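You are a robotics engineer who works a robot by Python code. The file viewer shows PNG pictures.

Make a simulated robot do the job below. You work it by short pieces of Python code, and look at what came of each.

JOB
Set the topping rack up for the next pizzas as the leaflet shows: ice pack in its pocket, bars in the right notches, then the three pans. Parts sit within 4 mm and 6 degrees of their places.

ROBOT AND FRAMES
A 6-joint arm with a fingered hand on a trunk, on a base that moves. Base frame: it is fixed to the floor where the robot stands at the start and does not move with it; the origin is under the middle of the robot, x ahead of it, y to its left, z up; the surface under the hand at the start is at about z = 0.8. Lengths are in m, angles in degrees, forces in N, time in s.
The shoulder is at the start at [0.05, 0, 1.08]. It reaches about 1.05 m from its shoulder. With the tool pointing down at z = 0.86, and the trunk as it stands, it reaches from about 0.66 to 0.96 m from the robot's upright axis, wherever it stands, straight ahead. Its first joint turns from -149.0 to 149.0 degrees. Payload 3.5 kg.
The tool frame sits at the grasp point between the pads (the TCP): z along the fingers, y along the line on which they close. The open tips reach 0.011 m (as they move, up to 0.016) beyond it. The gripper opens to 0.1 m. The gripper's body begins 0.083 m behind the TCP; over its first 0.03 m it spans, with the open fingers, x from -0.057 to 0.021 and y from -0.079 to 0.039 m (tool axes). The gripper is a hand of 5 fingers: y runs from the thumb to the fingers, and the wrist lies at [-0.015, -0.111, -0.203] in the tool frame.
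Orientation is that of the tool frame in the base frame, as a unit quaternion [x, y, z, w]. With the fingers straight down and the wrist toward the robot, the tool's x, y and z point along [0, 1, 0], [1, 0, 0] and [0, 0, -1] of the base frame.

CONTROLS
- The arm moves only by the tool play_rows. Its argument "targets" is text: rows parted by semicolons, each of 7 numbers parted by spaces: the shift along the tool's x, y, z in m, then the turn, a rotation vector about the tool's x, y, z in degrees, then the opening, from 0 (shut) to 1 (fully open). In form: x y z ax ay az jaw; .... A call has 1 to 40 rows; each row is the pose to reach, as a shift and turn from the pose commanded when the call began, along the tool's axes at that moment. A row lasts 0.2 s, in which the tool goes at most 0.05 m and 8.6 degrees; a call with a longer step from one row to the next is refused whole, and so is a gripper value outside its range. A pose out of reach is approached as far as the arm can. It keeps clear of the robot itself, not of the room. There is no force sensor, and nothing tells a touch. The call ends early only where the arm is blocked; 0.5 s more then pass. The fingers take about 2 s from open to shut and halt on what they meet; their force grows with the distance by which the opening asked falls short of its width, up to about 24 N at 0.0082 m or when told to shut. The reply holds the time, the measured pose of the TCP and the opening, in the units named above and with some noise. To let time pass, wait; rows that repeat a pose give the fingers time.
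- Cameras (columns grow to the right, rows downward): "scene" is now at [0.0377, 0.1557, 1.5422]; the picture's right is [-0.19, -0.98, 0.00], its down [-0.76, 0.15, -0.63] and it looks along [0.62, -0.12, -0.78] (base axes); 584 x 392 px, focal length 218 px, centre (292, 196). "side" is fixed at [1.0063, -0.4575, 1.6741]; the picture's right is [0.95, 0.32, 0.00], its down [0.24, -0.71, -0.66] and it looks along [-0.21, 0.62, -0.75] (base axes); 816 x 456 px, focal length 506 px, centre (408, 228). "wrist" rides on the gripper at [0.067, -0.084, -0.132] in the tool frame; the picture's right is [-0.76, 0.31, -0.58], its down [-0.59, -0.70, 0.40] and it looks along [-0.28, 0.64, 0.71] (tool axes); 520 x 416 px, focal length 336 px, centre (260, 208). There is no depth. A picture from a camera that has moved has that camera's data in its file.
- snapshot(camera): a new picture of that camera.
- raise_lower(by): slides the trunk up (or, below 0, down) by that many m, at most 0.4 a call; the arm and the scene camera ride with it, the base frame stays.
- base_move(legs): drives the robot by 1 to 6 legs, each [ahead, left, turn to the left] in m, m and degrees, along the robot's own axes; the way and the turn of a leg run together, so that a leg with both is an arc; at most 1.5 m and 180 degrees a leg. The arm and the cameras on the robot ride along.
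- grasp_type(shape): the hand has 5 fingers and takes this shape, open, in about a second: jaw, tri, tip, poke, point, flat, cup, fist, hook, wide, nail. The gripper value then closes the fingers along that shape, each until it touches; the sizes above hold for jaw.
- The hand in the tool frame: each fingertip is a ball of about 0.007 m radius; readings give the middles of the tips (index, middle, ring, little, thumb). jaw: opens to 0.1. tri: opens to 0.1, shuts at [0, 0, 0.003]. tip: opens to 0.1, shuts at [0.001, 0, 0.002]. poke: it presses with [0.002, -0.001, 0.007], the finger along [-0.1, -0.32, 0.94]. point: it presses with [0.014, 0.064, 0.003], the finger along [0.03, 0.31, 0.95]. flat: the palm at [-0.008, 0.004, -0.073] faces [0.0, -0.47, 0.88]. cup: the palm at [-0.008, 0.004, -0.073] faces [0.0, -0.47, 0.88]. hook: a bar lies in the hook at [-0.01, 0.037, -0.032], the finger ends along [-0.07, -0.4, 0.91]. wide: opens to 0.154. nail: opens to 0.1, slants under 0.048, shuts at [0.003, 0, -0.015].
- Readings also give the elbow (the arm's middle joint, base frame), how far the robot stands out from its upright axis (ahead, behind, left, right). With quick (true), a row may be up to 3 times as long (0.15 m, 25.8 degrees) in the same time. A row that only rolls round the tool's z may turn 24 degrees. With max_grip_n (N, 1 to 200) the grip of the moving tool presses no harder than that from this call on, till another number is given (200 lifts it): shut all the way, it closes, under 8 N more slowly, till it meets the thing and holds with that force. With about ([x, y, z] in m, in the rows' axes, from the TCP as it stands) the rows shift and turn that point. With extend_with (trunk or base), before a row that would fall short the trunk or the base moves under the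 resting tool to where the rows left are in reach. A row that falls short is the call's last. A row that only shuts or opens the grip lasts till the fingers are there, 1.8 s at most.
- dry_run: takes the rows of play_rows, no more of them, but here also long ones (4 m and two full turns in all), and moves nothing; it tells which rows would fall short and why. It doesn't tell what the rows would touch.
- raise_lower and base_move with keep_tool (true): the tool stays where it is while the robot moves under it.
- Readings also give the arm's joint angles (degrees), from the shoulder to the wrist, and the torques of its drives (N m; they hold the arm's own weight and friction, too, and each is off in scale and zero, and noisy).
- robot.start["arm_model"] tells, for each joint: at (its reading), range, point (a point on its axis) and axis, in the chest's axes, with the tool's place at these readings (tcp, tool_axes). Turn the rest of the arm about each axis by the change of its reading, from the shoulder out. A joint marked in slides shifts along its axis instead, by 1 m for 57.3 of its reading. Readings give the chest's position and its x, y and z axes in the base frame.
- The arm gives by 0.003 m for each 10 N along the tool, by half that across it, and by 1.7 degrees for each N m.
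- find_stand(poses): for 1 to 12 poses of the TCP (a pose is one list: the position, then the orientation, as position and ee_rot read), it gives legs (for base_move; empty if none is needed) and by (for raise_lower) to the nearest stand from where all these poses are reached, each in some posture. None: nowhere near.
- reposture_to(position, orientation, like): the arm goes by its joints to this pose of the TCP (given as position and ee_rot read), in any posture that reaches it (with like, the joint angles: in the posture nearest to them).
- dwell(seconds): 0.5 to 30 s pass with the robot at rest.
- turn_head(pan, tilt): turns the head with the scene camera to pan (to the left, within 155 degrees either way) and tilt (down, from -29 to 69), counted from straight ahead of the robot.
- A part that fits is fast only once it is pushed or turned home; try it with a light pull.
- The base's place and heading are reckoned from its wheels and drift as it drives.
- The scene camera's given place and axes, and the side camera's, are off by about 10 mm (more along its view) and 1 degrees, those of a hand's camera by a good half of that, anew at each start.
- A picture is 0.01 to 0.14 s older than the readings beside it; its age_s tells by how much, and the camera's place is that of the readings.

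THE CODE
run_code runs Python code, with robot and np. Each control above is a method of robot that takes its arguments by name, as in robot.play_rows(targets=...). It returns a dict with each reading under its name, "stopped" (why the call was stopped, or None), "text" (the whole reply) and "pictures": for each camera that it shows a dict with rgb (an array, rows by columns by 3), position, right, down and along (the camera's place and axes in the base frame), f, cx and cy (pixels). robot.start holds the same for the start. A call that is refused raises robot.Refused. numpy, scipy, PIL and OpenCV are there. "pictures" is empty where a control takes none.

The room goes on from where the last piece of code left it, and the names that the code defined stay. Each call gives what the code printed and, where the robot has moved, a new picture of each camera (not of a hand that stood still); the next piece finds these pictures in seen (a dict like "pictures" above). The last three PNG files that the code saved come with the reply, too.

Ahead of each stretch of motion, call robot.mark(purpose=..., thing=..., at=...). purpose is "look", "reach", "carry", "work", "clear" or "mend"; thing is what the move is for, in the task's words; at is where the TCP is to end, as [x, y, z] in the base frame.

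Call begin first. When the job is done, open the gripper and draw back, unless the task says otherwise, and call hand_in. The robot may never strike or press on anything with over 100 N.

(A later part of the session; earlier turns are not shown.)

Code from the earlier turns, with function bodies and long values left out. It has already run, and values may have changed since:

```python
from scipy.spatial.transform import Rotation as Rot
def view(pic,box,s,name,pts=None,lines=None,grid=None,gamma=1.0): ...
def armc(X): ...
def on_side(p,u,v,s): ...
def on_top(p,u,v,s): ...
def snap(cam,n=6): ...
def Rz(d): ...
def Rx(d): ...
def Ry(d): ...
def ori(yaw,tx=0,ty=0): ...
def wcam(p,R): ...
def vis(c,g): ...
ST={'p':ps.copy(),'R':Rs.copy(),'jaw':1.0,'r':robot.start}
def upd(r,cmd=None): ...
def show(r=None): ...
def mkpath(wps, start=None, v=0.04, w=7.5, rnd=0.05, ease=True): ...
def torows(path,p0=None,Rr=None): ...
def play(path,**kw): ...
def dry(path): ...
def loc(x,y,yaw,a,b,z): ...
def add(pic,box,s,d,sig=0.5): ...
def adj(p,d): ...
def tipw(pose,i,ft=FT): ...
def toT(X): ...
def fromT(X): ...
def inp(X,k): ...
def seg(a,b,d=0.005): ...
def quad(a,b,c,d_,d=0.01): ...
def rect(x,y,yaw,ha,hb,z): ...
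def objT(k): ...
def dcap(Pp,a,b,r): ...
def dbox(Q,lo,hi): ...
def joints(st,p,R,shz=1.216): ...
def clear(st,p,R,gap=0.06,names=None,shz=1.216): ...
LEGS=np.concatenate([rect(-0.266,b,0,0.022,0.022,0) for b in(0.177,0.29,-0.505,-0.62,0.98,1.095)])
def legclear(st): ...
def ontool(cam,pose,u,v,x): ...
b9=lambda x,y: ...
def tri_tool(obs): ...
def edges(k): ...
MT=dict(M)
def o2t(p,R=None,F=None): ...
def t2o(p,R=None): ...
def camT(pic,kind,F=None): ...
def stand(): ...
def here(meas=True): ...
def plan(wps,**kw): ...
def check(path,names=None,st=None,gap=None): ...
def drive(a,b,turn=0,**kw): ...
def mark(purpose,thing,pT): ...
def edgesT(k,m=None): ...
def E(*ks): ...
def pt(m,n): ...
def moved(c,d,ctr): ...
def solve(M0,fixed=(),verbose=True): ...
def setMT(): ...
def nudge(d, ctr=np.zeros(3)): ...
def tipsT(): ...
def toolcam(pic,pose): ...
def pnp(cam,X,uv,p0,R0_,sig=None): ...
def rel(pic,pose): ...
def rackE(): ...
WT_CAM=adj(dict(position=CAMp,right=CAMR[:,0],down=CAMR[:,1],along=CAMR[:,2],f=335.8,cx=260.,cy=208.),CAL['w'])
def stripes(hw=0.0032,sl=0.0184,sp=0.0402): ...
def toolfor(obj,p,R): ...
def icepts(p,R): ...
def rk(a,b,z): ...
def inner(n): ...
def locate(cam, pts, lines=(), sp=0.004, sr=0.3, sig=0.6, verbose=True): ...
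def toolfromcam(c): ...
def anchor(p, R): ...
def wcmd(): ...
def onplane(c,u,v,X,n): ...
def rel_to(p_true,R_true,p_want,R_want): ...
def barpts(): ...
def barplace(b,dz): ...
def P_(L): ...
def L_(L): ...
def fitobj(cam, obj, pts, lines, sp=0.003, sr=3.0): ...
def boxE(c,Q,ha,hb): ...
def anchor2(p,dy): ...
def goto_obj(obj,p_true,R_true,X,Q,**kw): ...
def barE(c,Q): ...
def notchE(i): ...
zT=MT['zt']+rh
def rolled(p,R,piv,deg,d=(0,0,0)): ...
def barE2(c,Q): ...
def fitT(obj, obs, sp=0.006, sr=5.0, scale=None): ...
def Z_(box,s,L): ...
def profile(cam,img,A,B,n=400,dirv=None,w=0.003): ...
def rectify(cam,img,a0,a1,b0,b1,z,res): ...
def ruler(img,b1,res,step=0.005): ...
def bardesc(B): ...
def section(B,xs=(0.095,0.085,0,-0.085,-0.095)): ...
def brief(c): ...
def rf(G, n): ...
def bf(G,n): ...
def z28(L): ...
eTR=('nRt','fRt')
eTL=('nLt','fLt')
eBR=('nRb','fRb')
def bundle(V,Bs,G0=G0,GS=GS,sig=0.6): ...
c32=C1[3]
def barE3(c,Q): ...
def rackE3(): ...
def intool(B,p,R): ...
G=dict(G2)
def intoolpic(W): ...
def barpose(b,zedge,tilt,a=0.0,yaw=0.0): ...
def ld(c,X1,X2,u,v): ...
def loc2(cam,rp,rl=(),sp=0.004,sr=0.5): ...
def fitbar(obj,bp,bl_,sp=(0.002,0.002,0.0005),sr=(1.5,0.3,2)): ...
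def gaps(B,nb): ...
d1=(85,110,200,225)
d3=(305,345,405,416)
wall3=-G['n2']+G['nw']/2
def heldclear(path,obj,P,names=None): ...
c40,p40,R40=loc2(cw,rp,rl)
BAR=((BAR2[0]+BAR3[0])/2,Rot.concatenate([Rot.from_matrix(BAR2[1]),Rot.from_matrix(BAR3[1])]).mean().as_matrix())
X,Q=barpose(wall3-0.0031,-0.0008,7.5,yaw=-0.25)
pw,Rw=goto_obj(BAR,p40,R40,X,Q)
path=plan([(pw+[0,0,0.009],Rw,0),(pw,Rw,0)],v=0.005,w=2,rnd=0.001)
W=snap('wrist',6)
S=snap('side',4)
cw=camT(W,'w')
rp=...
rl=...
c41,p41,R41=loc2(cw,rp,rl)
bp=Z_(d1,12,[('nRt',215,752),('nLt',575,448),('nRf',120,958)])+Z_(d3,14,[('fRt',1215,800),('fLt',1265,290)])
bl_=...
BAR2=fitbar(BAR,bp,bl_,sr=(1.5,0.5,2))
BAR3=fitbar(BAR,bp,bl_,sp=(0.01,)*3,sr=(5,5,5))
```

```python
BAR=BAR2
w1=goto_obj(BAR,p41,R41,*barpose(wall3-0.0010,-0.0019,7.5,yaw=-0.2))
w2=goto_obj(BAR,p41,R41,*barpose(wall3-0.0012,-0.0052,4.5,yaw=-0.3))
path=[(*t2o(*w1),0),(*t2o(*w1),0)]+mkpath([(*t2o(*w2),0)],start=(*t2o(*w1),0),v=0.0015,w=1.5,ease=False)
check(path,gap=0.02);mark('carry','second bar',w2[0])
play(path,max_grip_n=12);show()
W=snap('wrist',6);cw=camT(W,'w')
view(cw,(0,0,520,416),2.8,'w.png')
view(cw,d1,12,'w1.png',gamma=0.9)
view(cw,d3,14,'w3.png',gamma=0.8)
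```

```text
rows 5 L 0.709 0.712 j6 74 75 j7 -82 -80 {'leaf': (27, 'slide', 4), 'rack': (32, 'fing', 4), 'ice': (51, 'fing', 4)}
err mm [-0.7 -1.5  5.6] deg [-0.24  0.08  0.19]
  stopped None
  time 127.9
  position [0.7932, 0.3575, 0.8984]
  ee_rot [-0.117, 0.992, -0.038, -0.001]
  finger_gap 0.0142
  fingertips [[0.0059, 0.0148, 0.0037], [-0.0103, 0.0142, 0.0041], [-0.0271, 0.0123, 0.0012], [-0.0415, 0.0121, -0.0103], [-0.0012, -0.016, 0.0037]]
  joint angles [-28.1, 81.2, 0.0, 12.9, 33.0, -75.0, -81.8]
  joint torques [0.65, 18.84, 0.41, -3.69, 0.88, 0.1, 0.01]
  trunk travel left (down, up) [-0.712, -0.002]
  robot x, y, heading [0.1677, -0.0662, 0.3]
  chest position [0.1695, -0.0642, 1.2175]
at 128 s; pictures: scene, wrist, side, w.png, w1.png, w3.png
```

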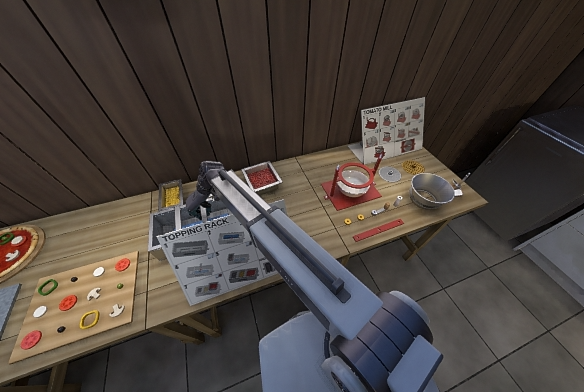

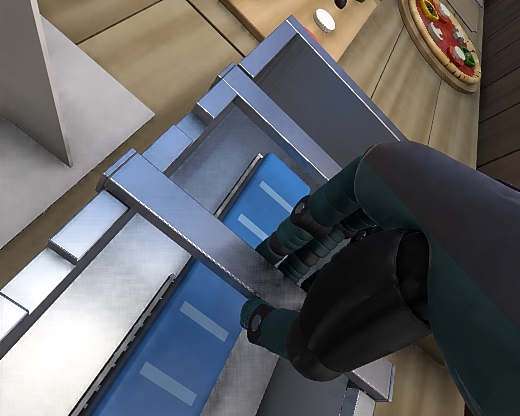

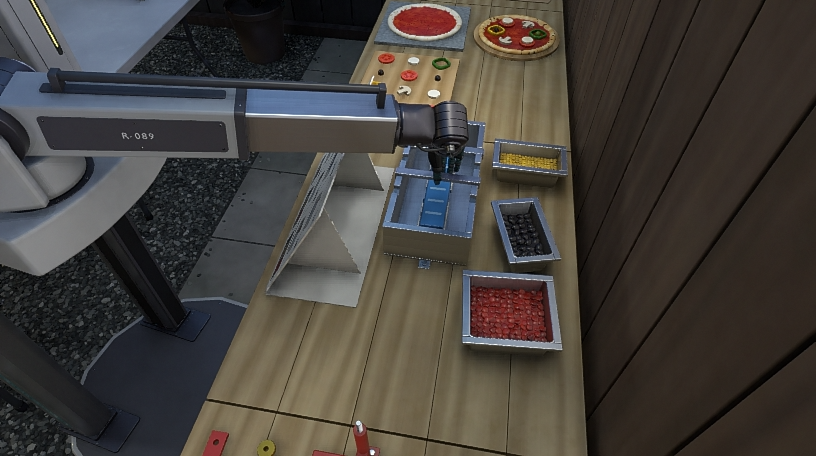

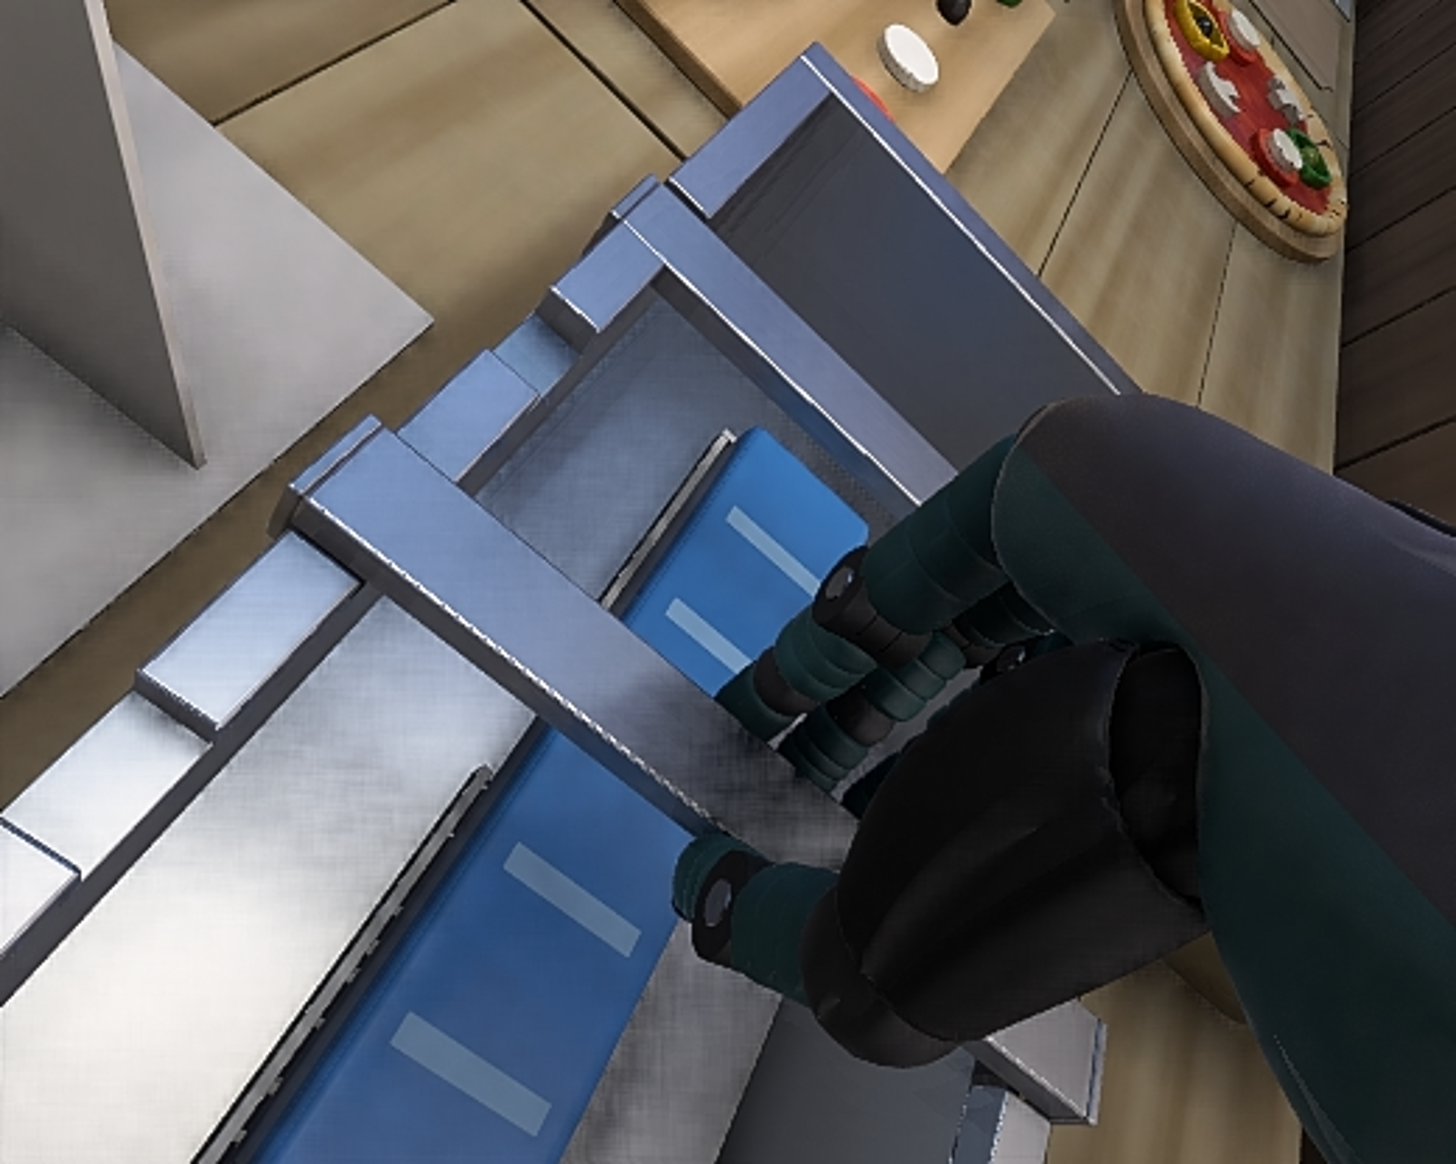

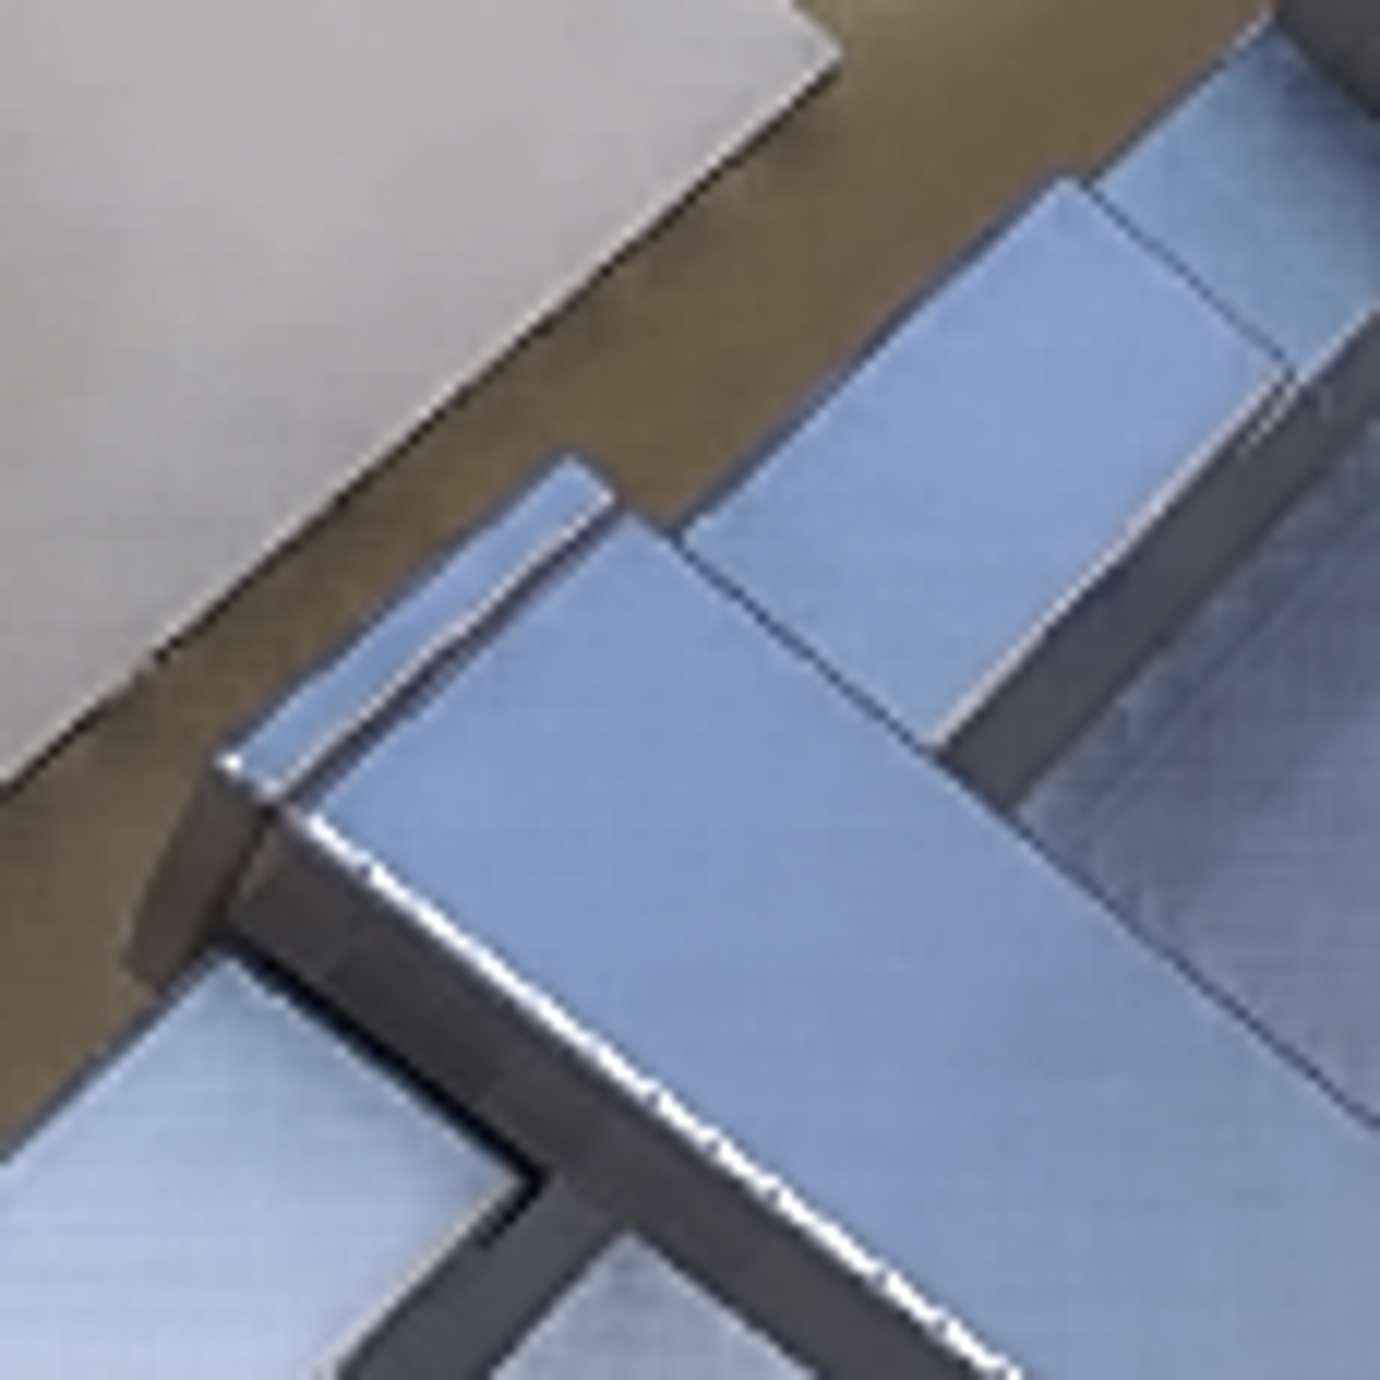

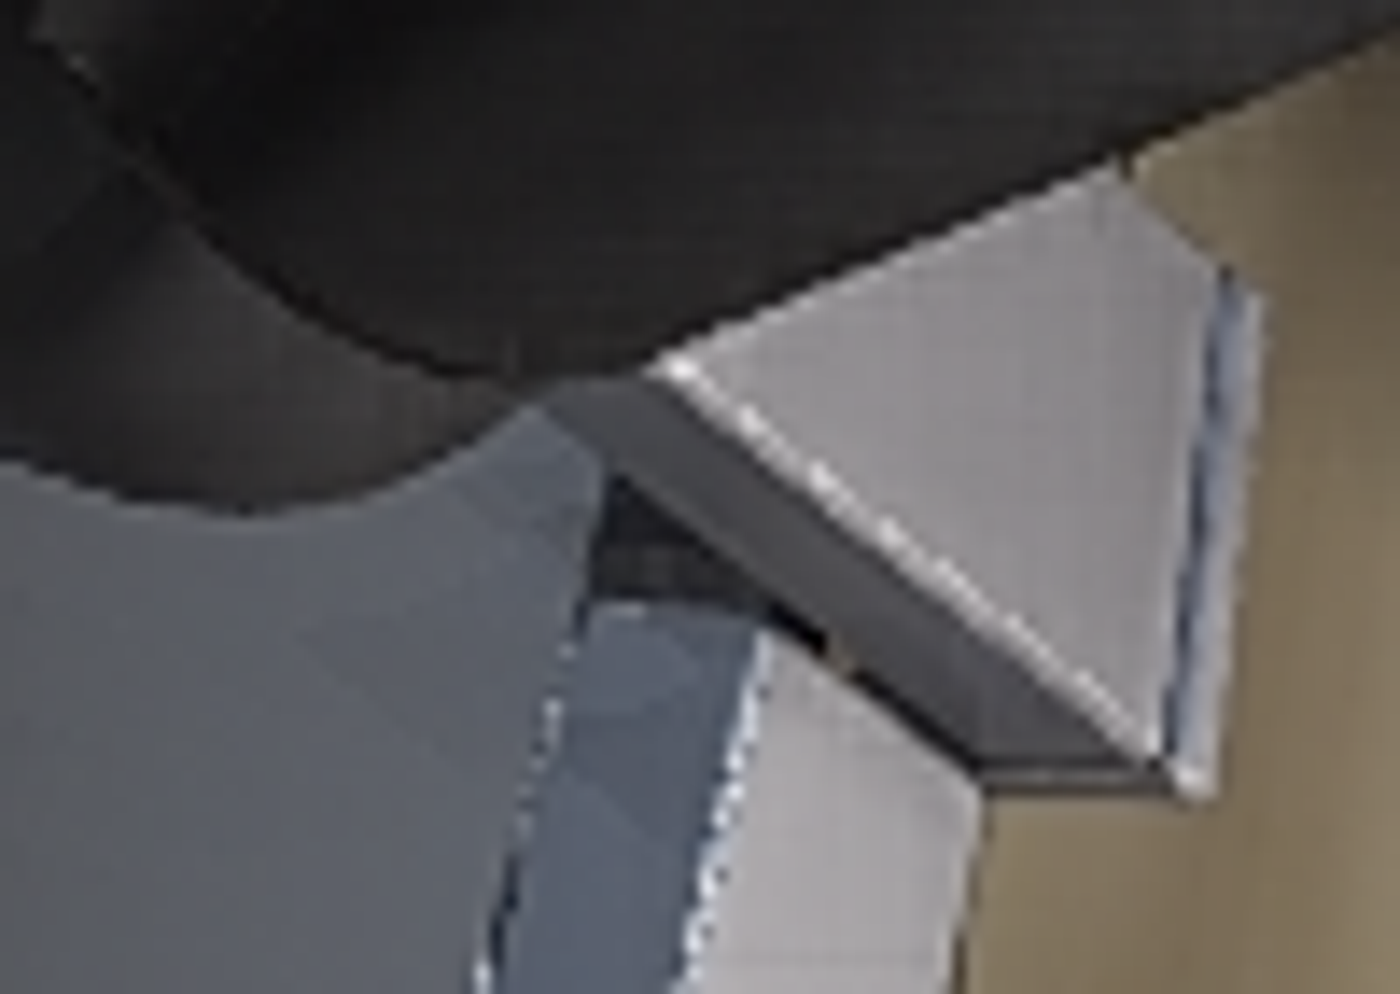

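```python
rp=z28([('CoNL',814,42),('CiNL',831,92),('n0o',667,178),('n0i',710,217),('n2o',550,286),('n2i',598,331),('n6o',138,671),('n6i',218,731),('n7i',81,874)])+Z_(d1,12,[('n3o',1063,167),('n3i',1295,368),('n5o',225,938),('n5i',535,1175)])+Z_(d3,14,[('f5i',768,622),('f5o',988,780),('f5ib',595,598)])
rl=z28([('CoNL','CoFL',1143,392),('CiNL','CiFL',1120,393)])
c42,p42,R42=loc2(cw,rp,rl)
Bn=(p42+R42@BAR[0],R42@BAR[1]);gaps(Bn,-G['n2'])
w2=goto_obj(BAR,p42,R42,*barpose(wall3-0.0016,-0.0092,0.8,a=0.0,yaw=-0.05))
print(w2[0]-here(False)[0])
path=plan([(*w2,0)],v=0.002,w=1.5,ease=False)
check(path,gap=0.02);mark('carry','second bar',w2[0])
play(path,max_grip_n=12)
mark('clear','second bar',w2[0])
play([(path[-1][0],path[-1][1],0.26),(path[-1][0],path[-1][1],0.40)]);show()
W=snap('wrist',6);S=snap('side',6)
cw=camT(W,'w');cs=camT(S,'s')
view(cw,(0,0,520,416),2.8,'w.png')
view(cw,d1,12,'w1.png',gamma=0.9)
view(cs,(380,130,500,210),12,'s.png',gamma=0.8)
```

```text
shift mm [ 1.9 -0.6 -2.7] turn [0.18 0.03 0.18] rms 0.43 sd [0.4 0.2 0.4]
[ 0.5 -0.4 -0.1 -0.8  0.5 -0.2 -0.4  0.1  0.1  0.4  0.4  0.3 -0.1 -0.1  0.5 -0.7 -0.  -0.1 -0.2  0.2 -0.4  0.3  0.2  0.5 -1.1 -0.   0.2 -0.6  0.3  0.5  0.
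  0.1 -0.1 -1. ]
tool [-0.0004 -0.0246  0.8964] cmd [-0.0013 -0.0239  0.8928] [0.06 0.1  0.55]
near BL gap 1.2 z -4.6 | BR gap 2.2 z -2.9
far BL gap 1.5 z -4.4 | BR gap 1.8 z -2.7
a offset 0.3
yaw -0.11 pitch -0.08 roll 4.65
[-0.0003 -0.0007 -0.0053]
rows 3 L 0.706 0.708 j6 74 74 j7 -85 -83 {'leaf': (18, 'slide', 2), 'rack': (32, 'fing', 0), 'ice': (47, 'fing', 2)}
err mm [-1.6 -0.4  5.5] deg [ 0.05 -0.01  0.34]
err mm [-1.9 -0.5  5.6] deg [ 0.05 -0.01  0.34]
  stopped None
  time 131.3
  position [0.7918, 0.3577, 0.8931]
  ee_rot [-0.119, 0.993, -0.002, -0.002]
  finger_gap 0.0367
  fingertips [[0.0056, 0.027, 0.0039], [-0.0107, 0.0268, 0.0039], [-0.0279, 0.0269, 0.0002], [-0.0428, 0.0291, -0.0124], [0.0, -0.0276, 0.0031]]
  joint angles [-27.0, 80.1, 0.0, 12.7, 37.3, -74.0, -84.7]
  joint torques [0.14, 18.43, 0.39, -4.01, 0.82, 0.17, 0.12]
  trunk travel left (down, up) [-0.712, -0.002]
  robot x, y, heading [0.1677, -0.0662, 0.3]
  chest position [0.1694, -0.0643, 1.2175]
at 131 s; pictures: scene, wrist, side, w.png, w1.png, s.png
```

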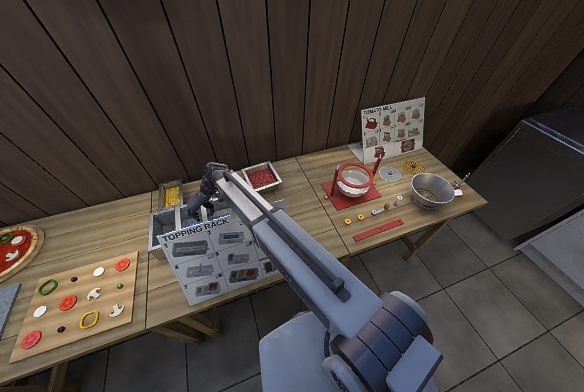

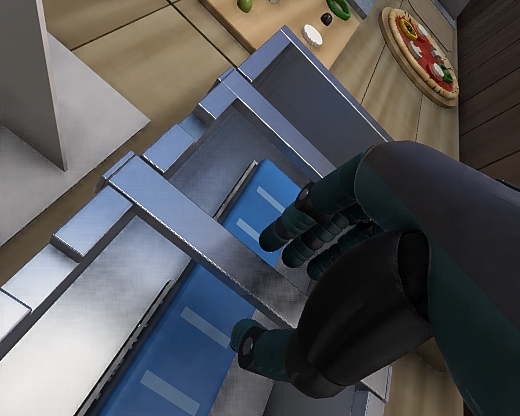

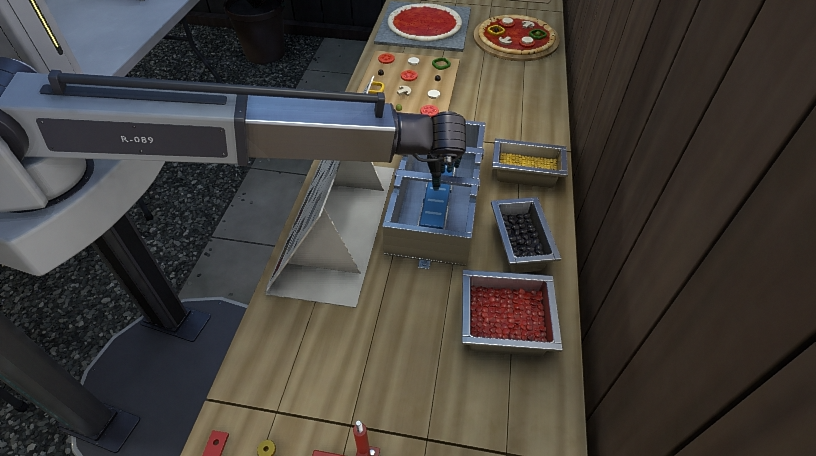

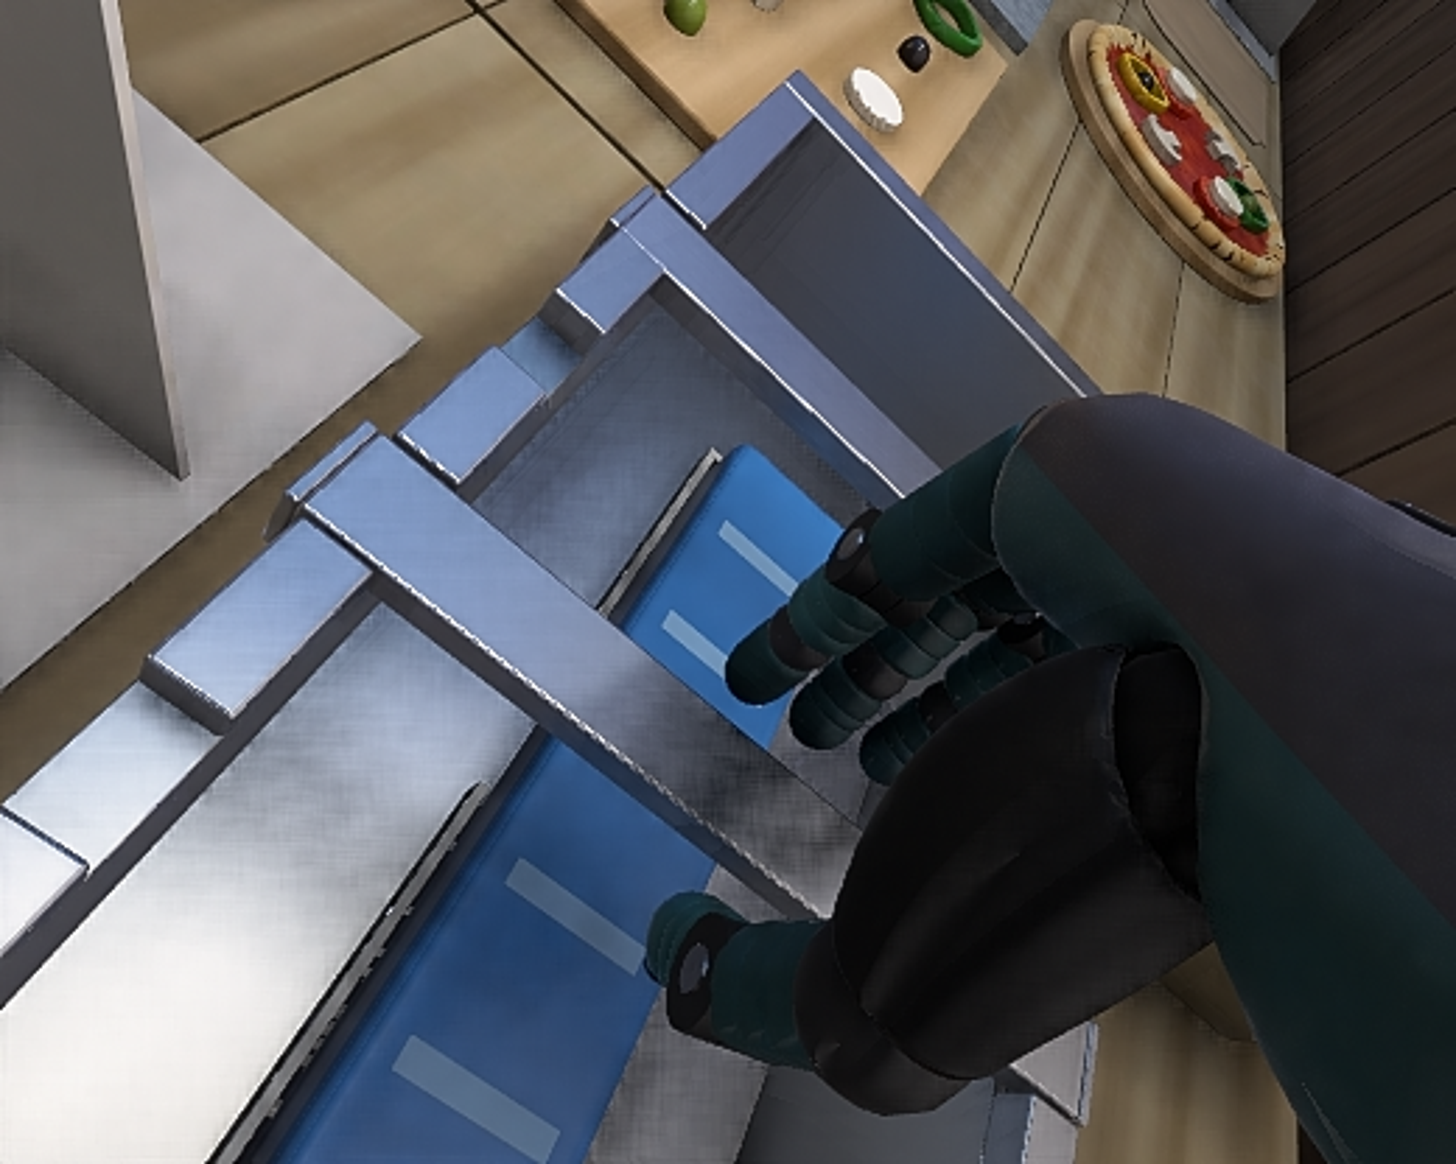

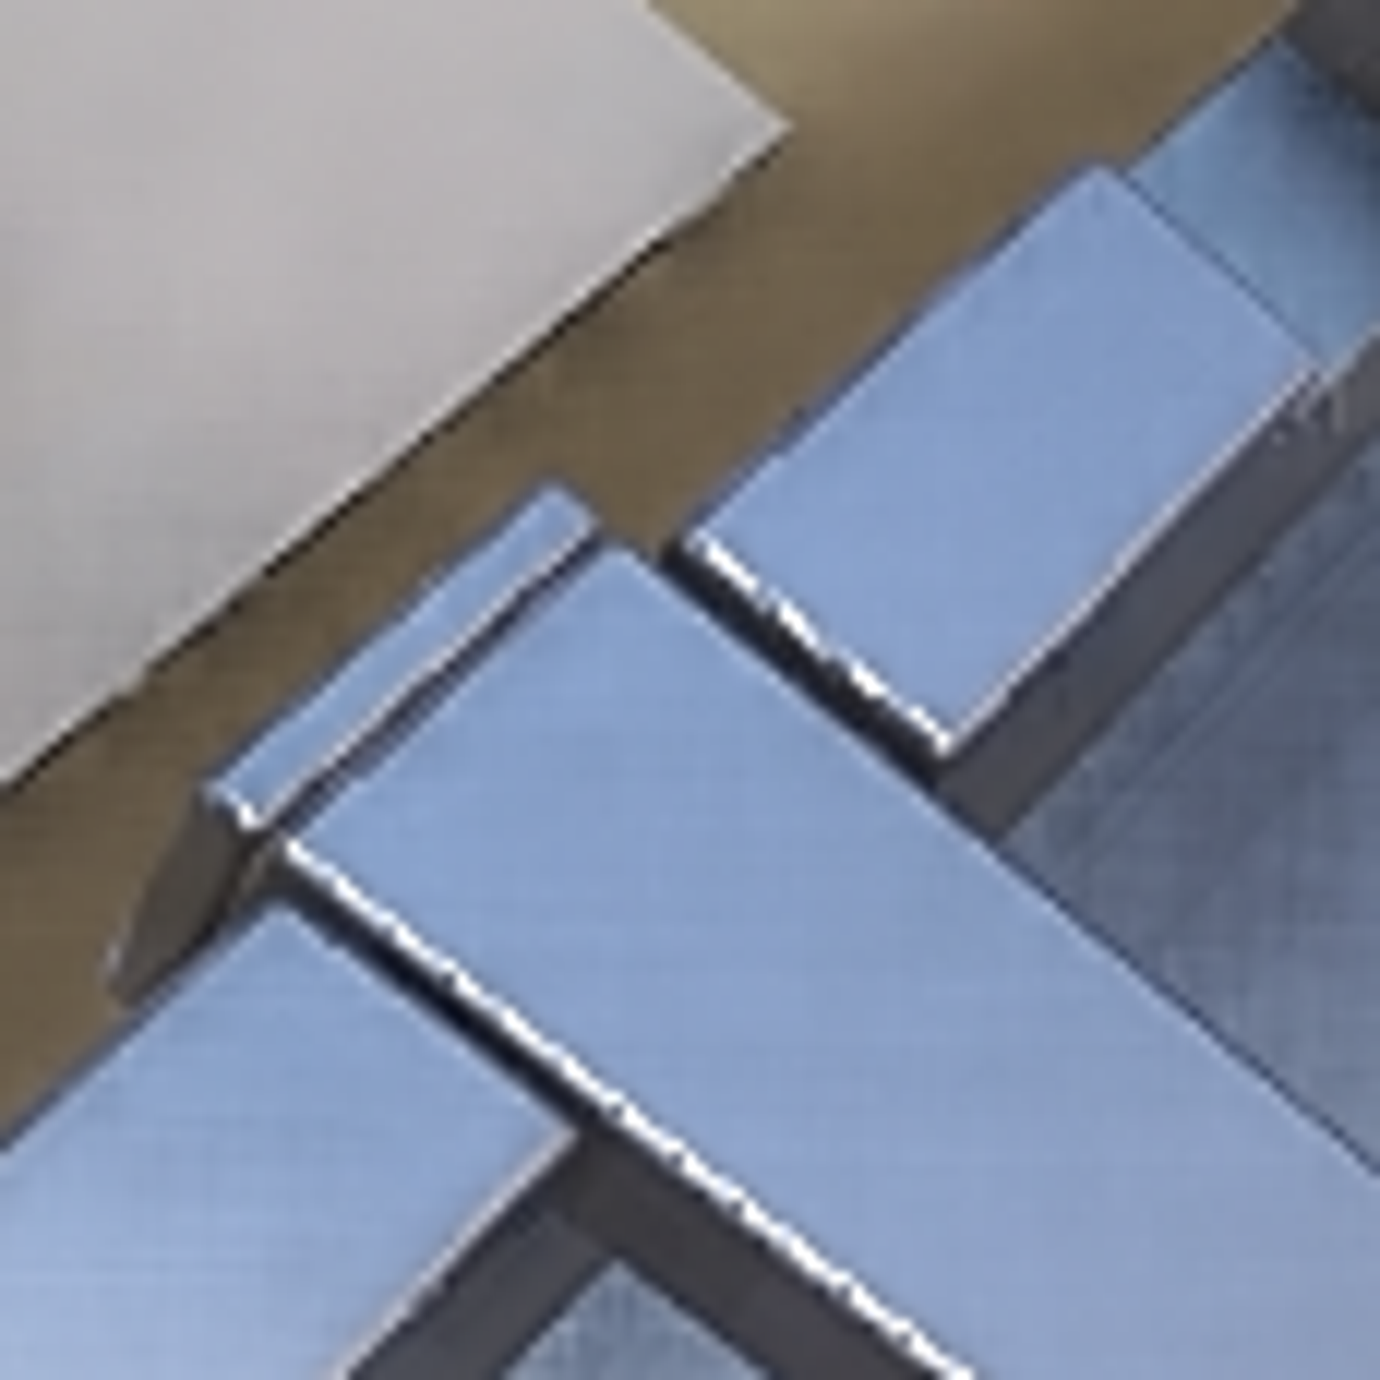

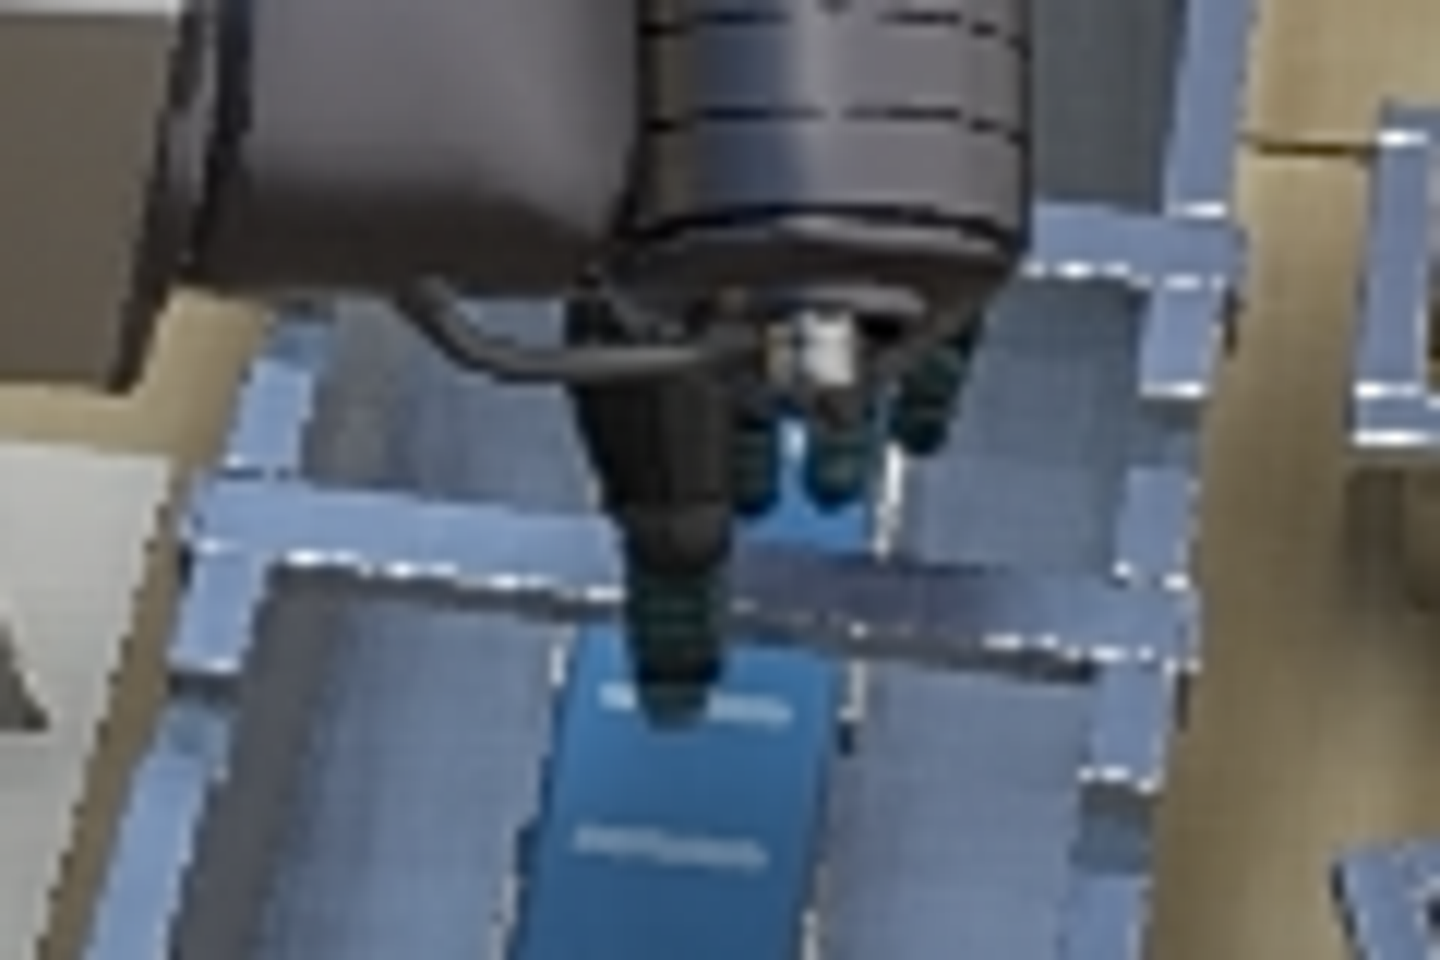

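```python
q=dict(WT_CAM);q['rgb']=c32['rgb']
box=(215,130,445,416)
Ls=[[np.array([0.006,y,z]) for z in(-0.08,0.012)] for y in(0.02,0.03,0.04,0.05,0.06)]+[[np.array([0.006,y,z]) for y in(0.02,0.06)] for z in(0.004,-0.016,-0.036,-0.056,-0.076)]
view(q,box,5,'w.png',gamma=0.5,lines=Ls)
S=snap('side',10);cs=camT(S,'s')
view(cs,(450,125,580,365),5.5,'s.png',gamma=0.8)
print({k_:v for k_,v in ST['r'].items() if k_ not in('pictures','text')})
print(LEGS[::max(1,len(LEGS)//12)])
```

```text
{'stopped': None, 'time': 131.3, 'position': [0.7918, 0.3577, 0.8931], 'ee_rot': [-0.119, 0.993, -0.002, -0.002], 'finger_gap': 0.0367, 'shape': 'jaw', 'fingertips': [[0.0056, 0.027, 0.0039], [-0.0107, 0.0268, 0.0039], [-0.0279, 0.0269, 0.0002], [-0.0428, 0.0291, -0.0124], [0.0, -0.0276, 0.0031]], 'joint angles': [-27.0, 80.1, 0.0, 12.7, 37.3, -74.0, -84.7], 'joint torques': [0.14, 18.43, 0.39, -4.01, 0.82, 0.17, 0.12], 'elbow': [0.7456, 0.2081, 1.115], "joints allow a turn about the tool's z of": [210.0, -70.0], 'trunk travel left (down, up)': [-0.712, -0.002], 'robot x, y, heading': [0.1677, -0.0662, 0.3], 'stands out': [0.716, 0.336, 0.482, 0.31], 'chest position': [0.1694, -0.0643, 1.2175], 'chest axes': [[1.0, 0.0084, 0.0006], [-0.0084, 1.0, -0.0014], [-0.0006, 0.0014, 1.0]], 'head pan, tilt': [-11.0, 51.2]}
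[[-0.244  0.199  0.   ]
 [-0.288  0.155  0.   ]
 [-0.244  0.312  0.   ]
 [-0.288  0.268  0.   ]
 [-0.244 -0.483  0.   ]
 [-0.288 -0.527  0.   ]
 [-0.244 -0.598  0.   ]
 [-0.288 -0.642  0.   ]
 [-0.244  1.002  0.   ]
 [-0.288  0.958  0.   ]
 [-0.244  1.117  0.   ]
 [-0.288  1.073  0.   ]]
at 131 s; pictures: w.png, s.png
```

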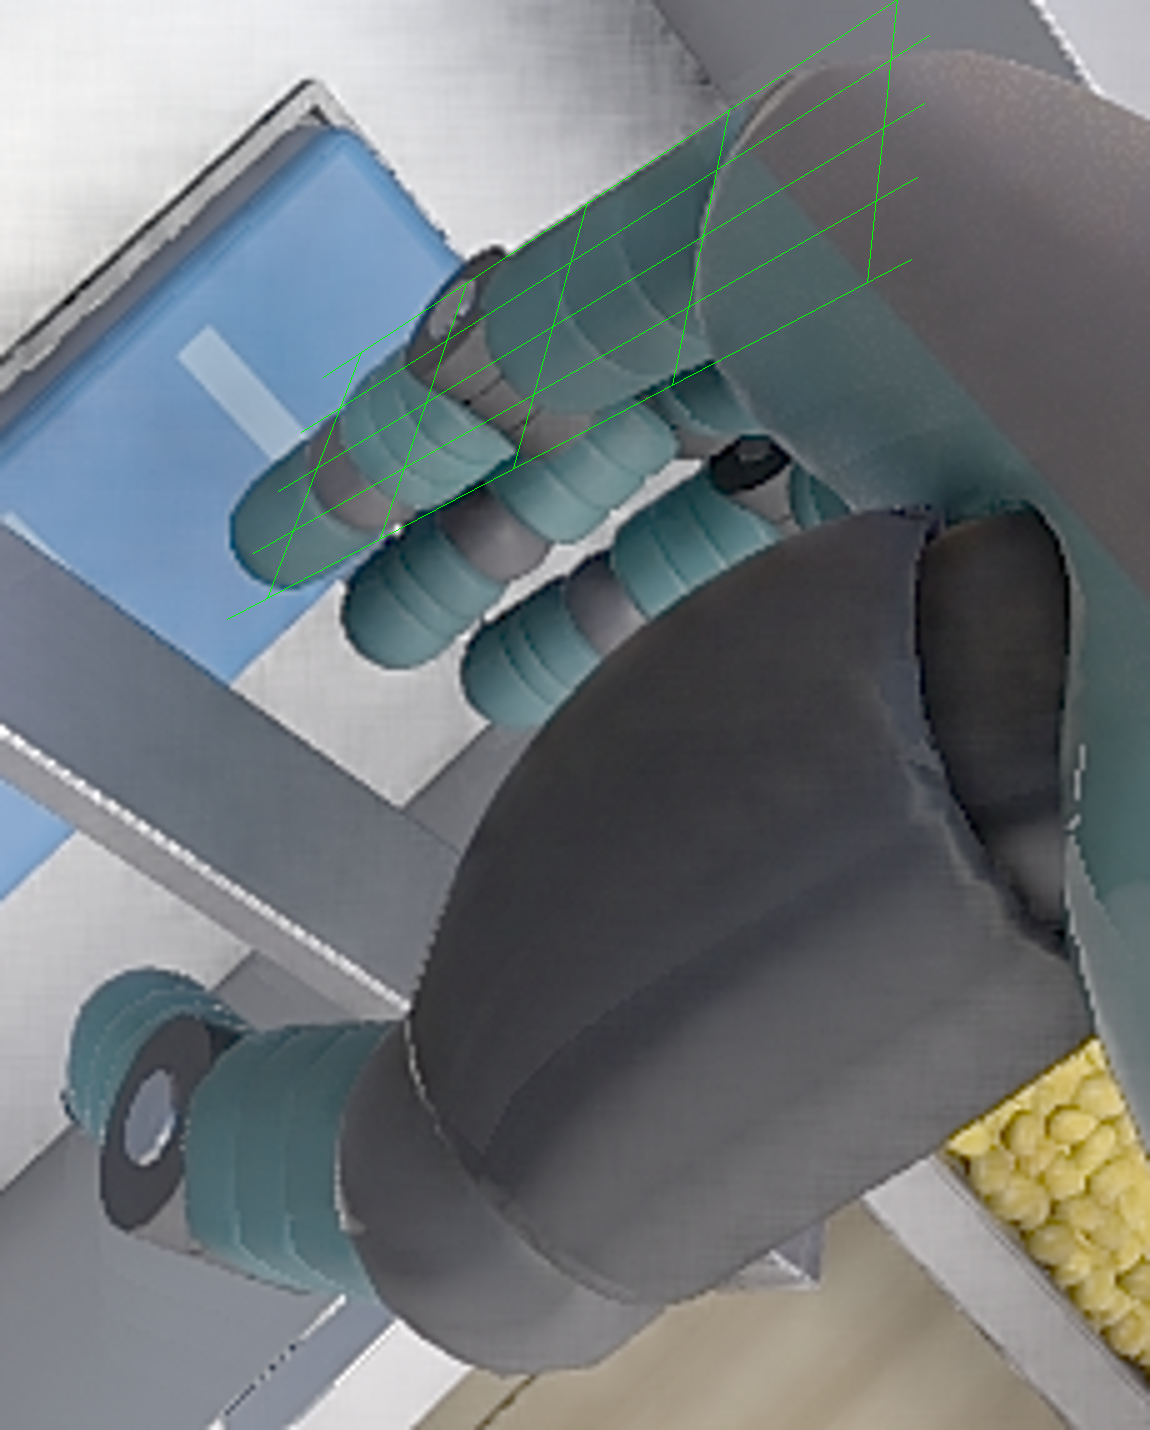

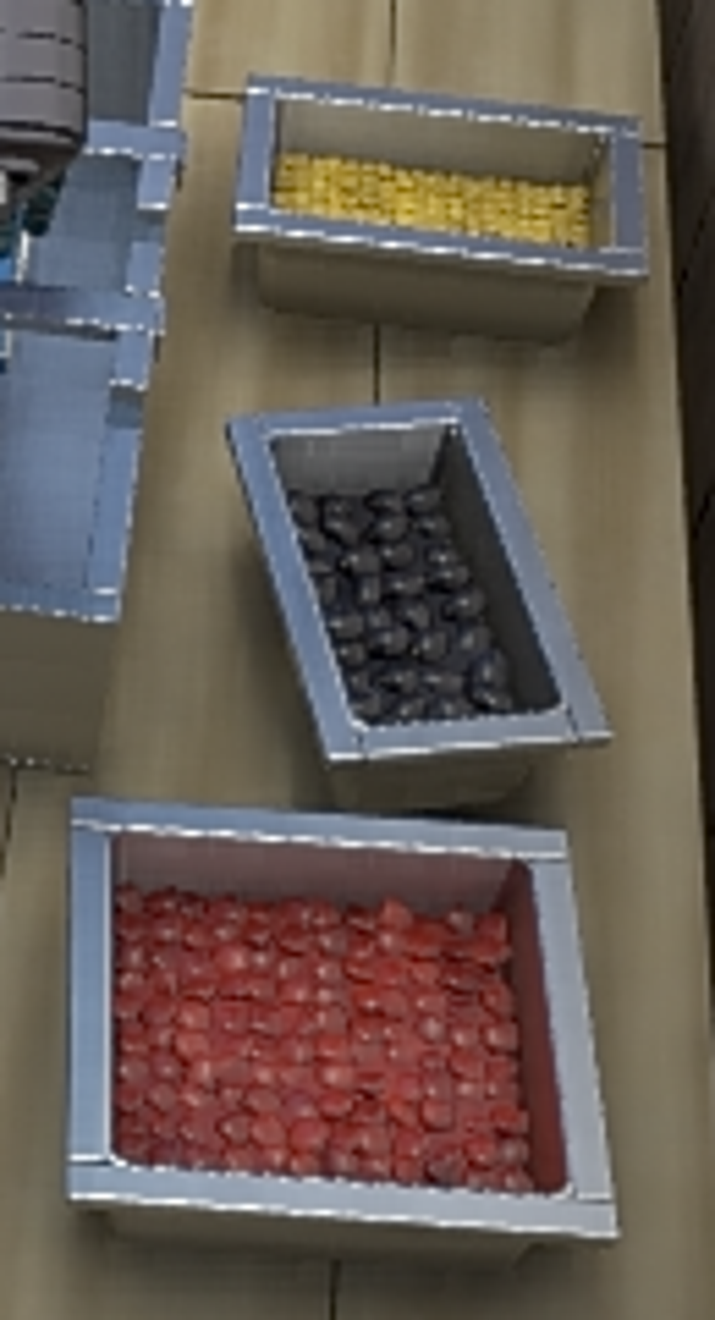

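```python
zr=0.8626;zs=zT+0.006
jobs=[('ol pick',[MT['ox'],MT['oy'],zr-0.006],ori(MT['oyaw']+90)),('ol set',[0,0.1353,zs-0.006],ori(90)),('co pick',[MT['cx'],MT['cy'],zr-0.006],ori(90)),('co set',[0,0.027,zs-0.006],ori(90)),('red pick',[MT['tx'],MT['ty'],zr-0.01],ori(95.5)),('red set',[0,-0.108,zs-0.01],ori(90))]
for st in [(-0.687,-0.343,-9),(-0.56,-0.15,-9),(-0.53,-0.15,-9),(-0.58,-0.13,-9),(-0.55,-0.2,-9),(-0.50,-0.16,-9)]:
    print(st,legclear(st))
    for nm,p,R in jobs: print('   ',nm,brief(clear(st,p,R,0.05)))
```

```text
(-0.687, -0.343, -9) 112
    ol pick L0.775 j6 42 j7 -3 leaf 7sli
    ol set L0.762 j6 65 j7 -71 leaf 19sli
    co pick L0.946 j6 69 j7 -77 leaf 21sli wall 50wri
    co set L0.715 j6 69 j7 -78 leaf 20sli
    red pick L0.861 j6 88 j7 -105 leaf 30sli
    red set L0.677 j6 75 j7 -87 leaf 18sli
(-0.56, -0.15, -9) 98
    ol pick L0.629 j6 41 j7 -26 leaf 13boo
    ol set L0.568 j6 69 j7 -82 leaf 24boo
    co pick L0.769 j6 73 j7 -87 leaf 26boo wall 50wri
    co set L0.544 j6 75 j7 -91 leaf 20boo
    red pick L0.782 j6 96 j7 -118 leaf 27boo
    red set L0.543 j6 83 j7 -103 leaf 17boo
(-0.53, -0.15, -9) 78
    ol pick L0.600 j6 40 j7 -26 leaf 10boo
    ol set L0.541 j6 68 j7 -82 leaf 19boo
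    co pick L0.740 j6 72 j7 -87 leaf 24boo wall 50wri
    co set L0.515 j6 74 j7 -91 leaf 18boo
    red pick L0.755 j6 96 j7 -119 leaf 23boo
    red set L0.514 j6 83 j7 -104 leaf 16boo
(-0.58, -0.13, -9) 97
    ol pick L0.649 j6 42 j7 -28 leaf 17sli
    ol set L0.581 j6 71 j7 -84 leaf 26sli
    co pick L0.784 j6 74 j7 -88 leaf 32sli wall 50wri
    co set L0.561 j6 77 j7 -93 leaf 28sli
    red pick L0.808 j6 96 j7 -119 leaf 26sli
    red set L0.565 j6 85 j7 -104 leaf 24sli
(-0.55, -0.2, -9) 75
    ol pick L0.620 j6 40 j7 -19 leaf 9boo
    ol set L0.577 j6 66 j7 -78 leaf 25boo
    co pick L0.772 j6 71 j7 -84 leaf 26boo wall 50wri
    co set L0.543 j6 72 j7 -87 leaf 20boo
    red pick L0.757 j6 94 j7 -116 leaf 23boo
    red set L0.530 j6 80 j7 -99 leaf 15boo
(-0.5, -0.16, -9) 69
    ol pick L0.571 j6 39 j7 -25 leaf 14boo
    ol set L0.517 j6 66 j7 -80 leaf 18boo
    co pick L0.714 j6 71 j7 -86 leaf 27boo wall 50wri
    co set L0.487 j6 73 j7 -91 leaf 20boo
    red pick L0.724 j6 95 j7 -120 leaf 22boo
    red set L0.484 j6 82 j7 -104 leaf 18boo
at 131 s; pictures: none, as the robot has not moved
```

```python
pc,Rc=here(False)
Ro=ori(MT['oyaw']+90);Qo=Rz(MT['oyaw']+90)
ph=np.array([MT['ox'],MT['oy'],0.915])+Ro@[0.005,0,0]
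path=plan([(pc+[0.003,0,0.05],Rc,0.4),(np.array([0.10,-0.07,0.95]),ori(55),0.33),(ph+[0,0,0.015],Ro,0.27),(ph,Ro,0.27)],v=0.04,rnd=0.03)
check(path,gap=0.04);print(robot.dry_run(targets=torows(path))['text'][:60])
for p,R,j in path[:3]: print(np.round(o2t(p,R)[0],4))
mark('reach','olive pan',ph)
play(path);show()
pc0,Rc0=here(False);pm0=here()[0]
drive(-0.566,-0.158,keep_tool=True);show();print(pm0,here()[0])
W=snap('wrist',6);S=snap('side',4);cw=camT(W,'w');cs=camT(S,'s')
view(cw,(0,0,520,416),2.8,'w.png',lines=E('olive','corn','red')+rackE3())
```

```text
rows 14 L 0.702 0.766 j6 46 75 j7 -84 -2 {'leaf': (33, 'slide', 0), 'rack': (39, 'fing', 4), 'olive': (47, 'fing', 13)}
every row is in reach
fingertips at the last pose, as now be
[-0.0004 -0.0246  0.9083]
[ 0.0074 -0.0275  0.9337]
[ 0.0234 -0.0348  0.9403]
err mm [-1.3 -0.   3.7] deg [0.32 0.07 0.45]
  stopped None
  time 134.5
  position [1.0056, 0.3016, 0.9187]
  ee_rot [0.53, 0.848, 0.002, -0.002]
  finger_gap 0.0267
  fingertips [[0.0063, 0.0207, 0.0053], [-0.011, 0.0209, 0.0038], [-0.0272, 0.0209, 0.0005], [-0.0421, 0.0226, -0.0116], [0.0003, -0.0209, 0.0031]]
  joint angles [-23.2, 82.8, 0.0, 16.1, 2.2, -45.8, -3.2]
  joint torques [0.56, 20.94, 0.43, -3.43, 0.11, 0.93, 0.06]
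  trunk travel left (down, up) [-0.712, -0.002]
  robot x, y, heading [0.1677, -0.0662, 0.3]
  chest position [0.1698, -0.0643, 1.2175]
leg [0.0913 0.202 ]
None stand [-0.5646 -0.1626 -8.6035]
  stopped None
  time 139.5
  position [1.0083, 0.3015, 0.9189]
  ee_rot [0.533, 0.846, 0.0, 0.0]
  finger_gap 0.0268
  fingertips [[0.0063, 0.0207, 0.0053], [-0.011, 0.0209, 0.0038], [-0.0272, 0.0209, 0.0005], [-0.0421, 0.0226, -0.0116], [0.0003, -0.0209, 0.0031]]
  joint angles [-9.2, 81.1, 0.0, 7.9, 13.4, -45.9, -22.1]
  joint torques [0.08, 17.44, 0.14, -3.89, 0.26, 0.74, 0.14]
  trunk travel left (down, up) [-0.712, -0.002]
  robot x, y, heading [0.2601, 0.132, 0.6]
  chest position [0.2634, 0.1366, 1.2176]
[ 0.1985 -0.1144  0.9187] [ 0.2011 -0.115   0.9189]
at 140 s; pictures: scene, wrist, side, w.png
```

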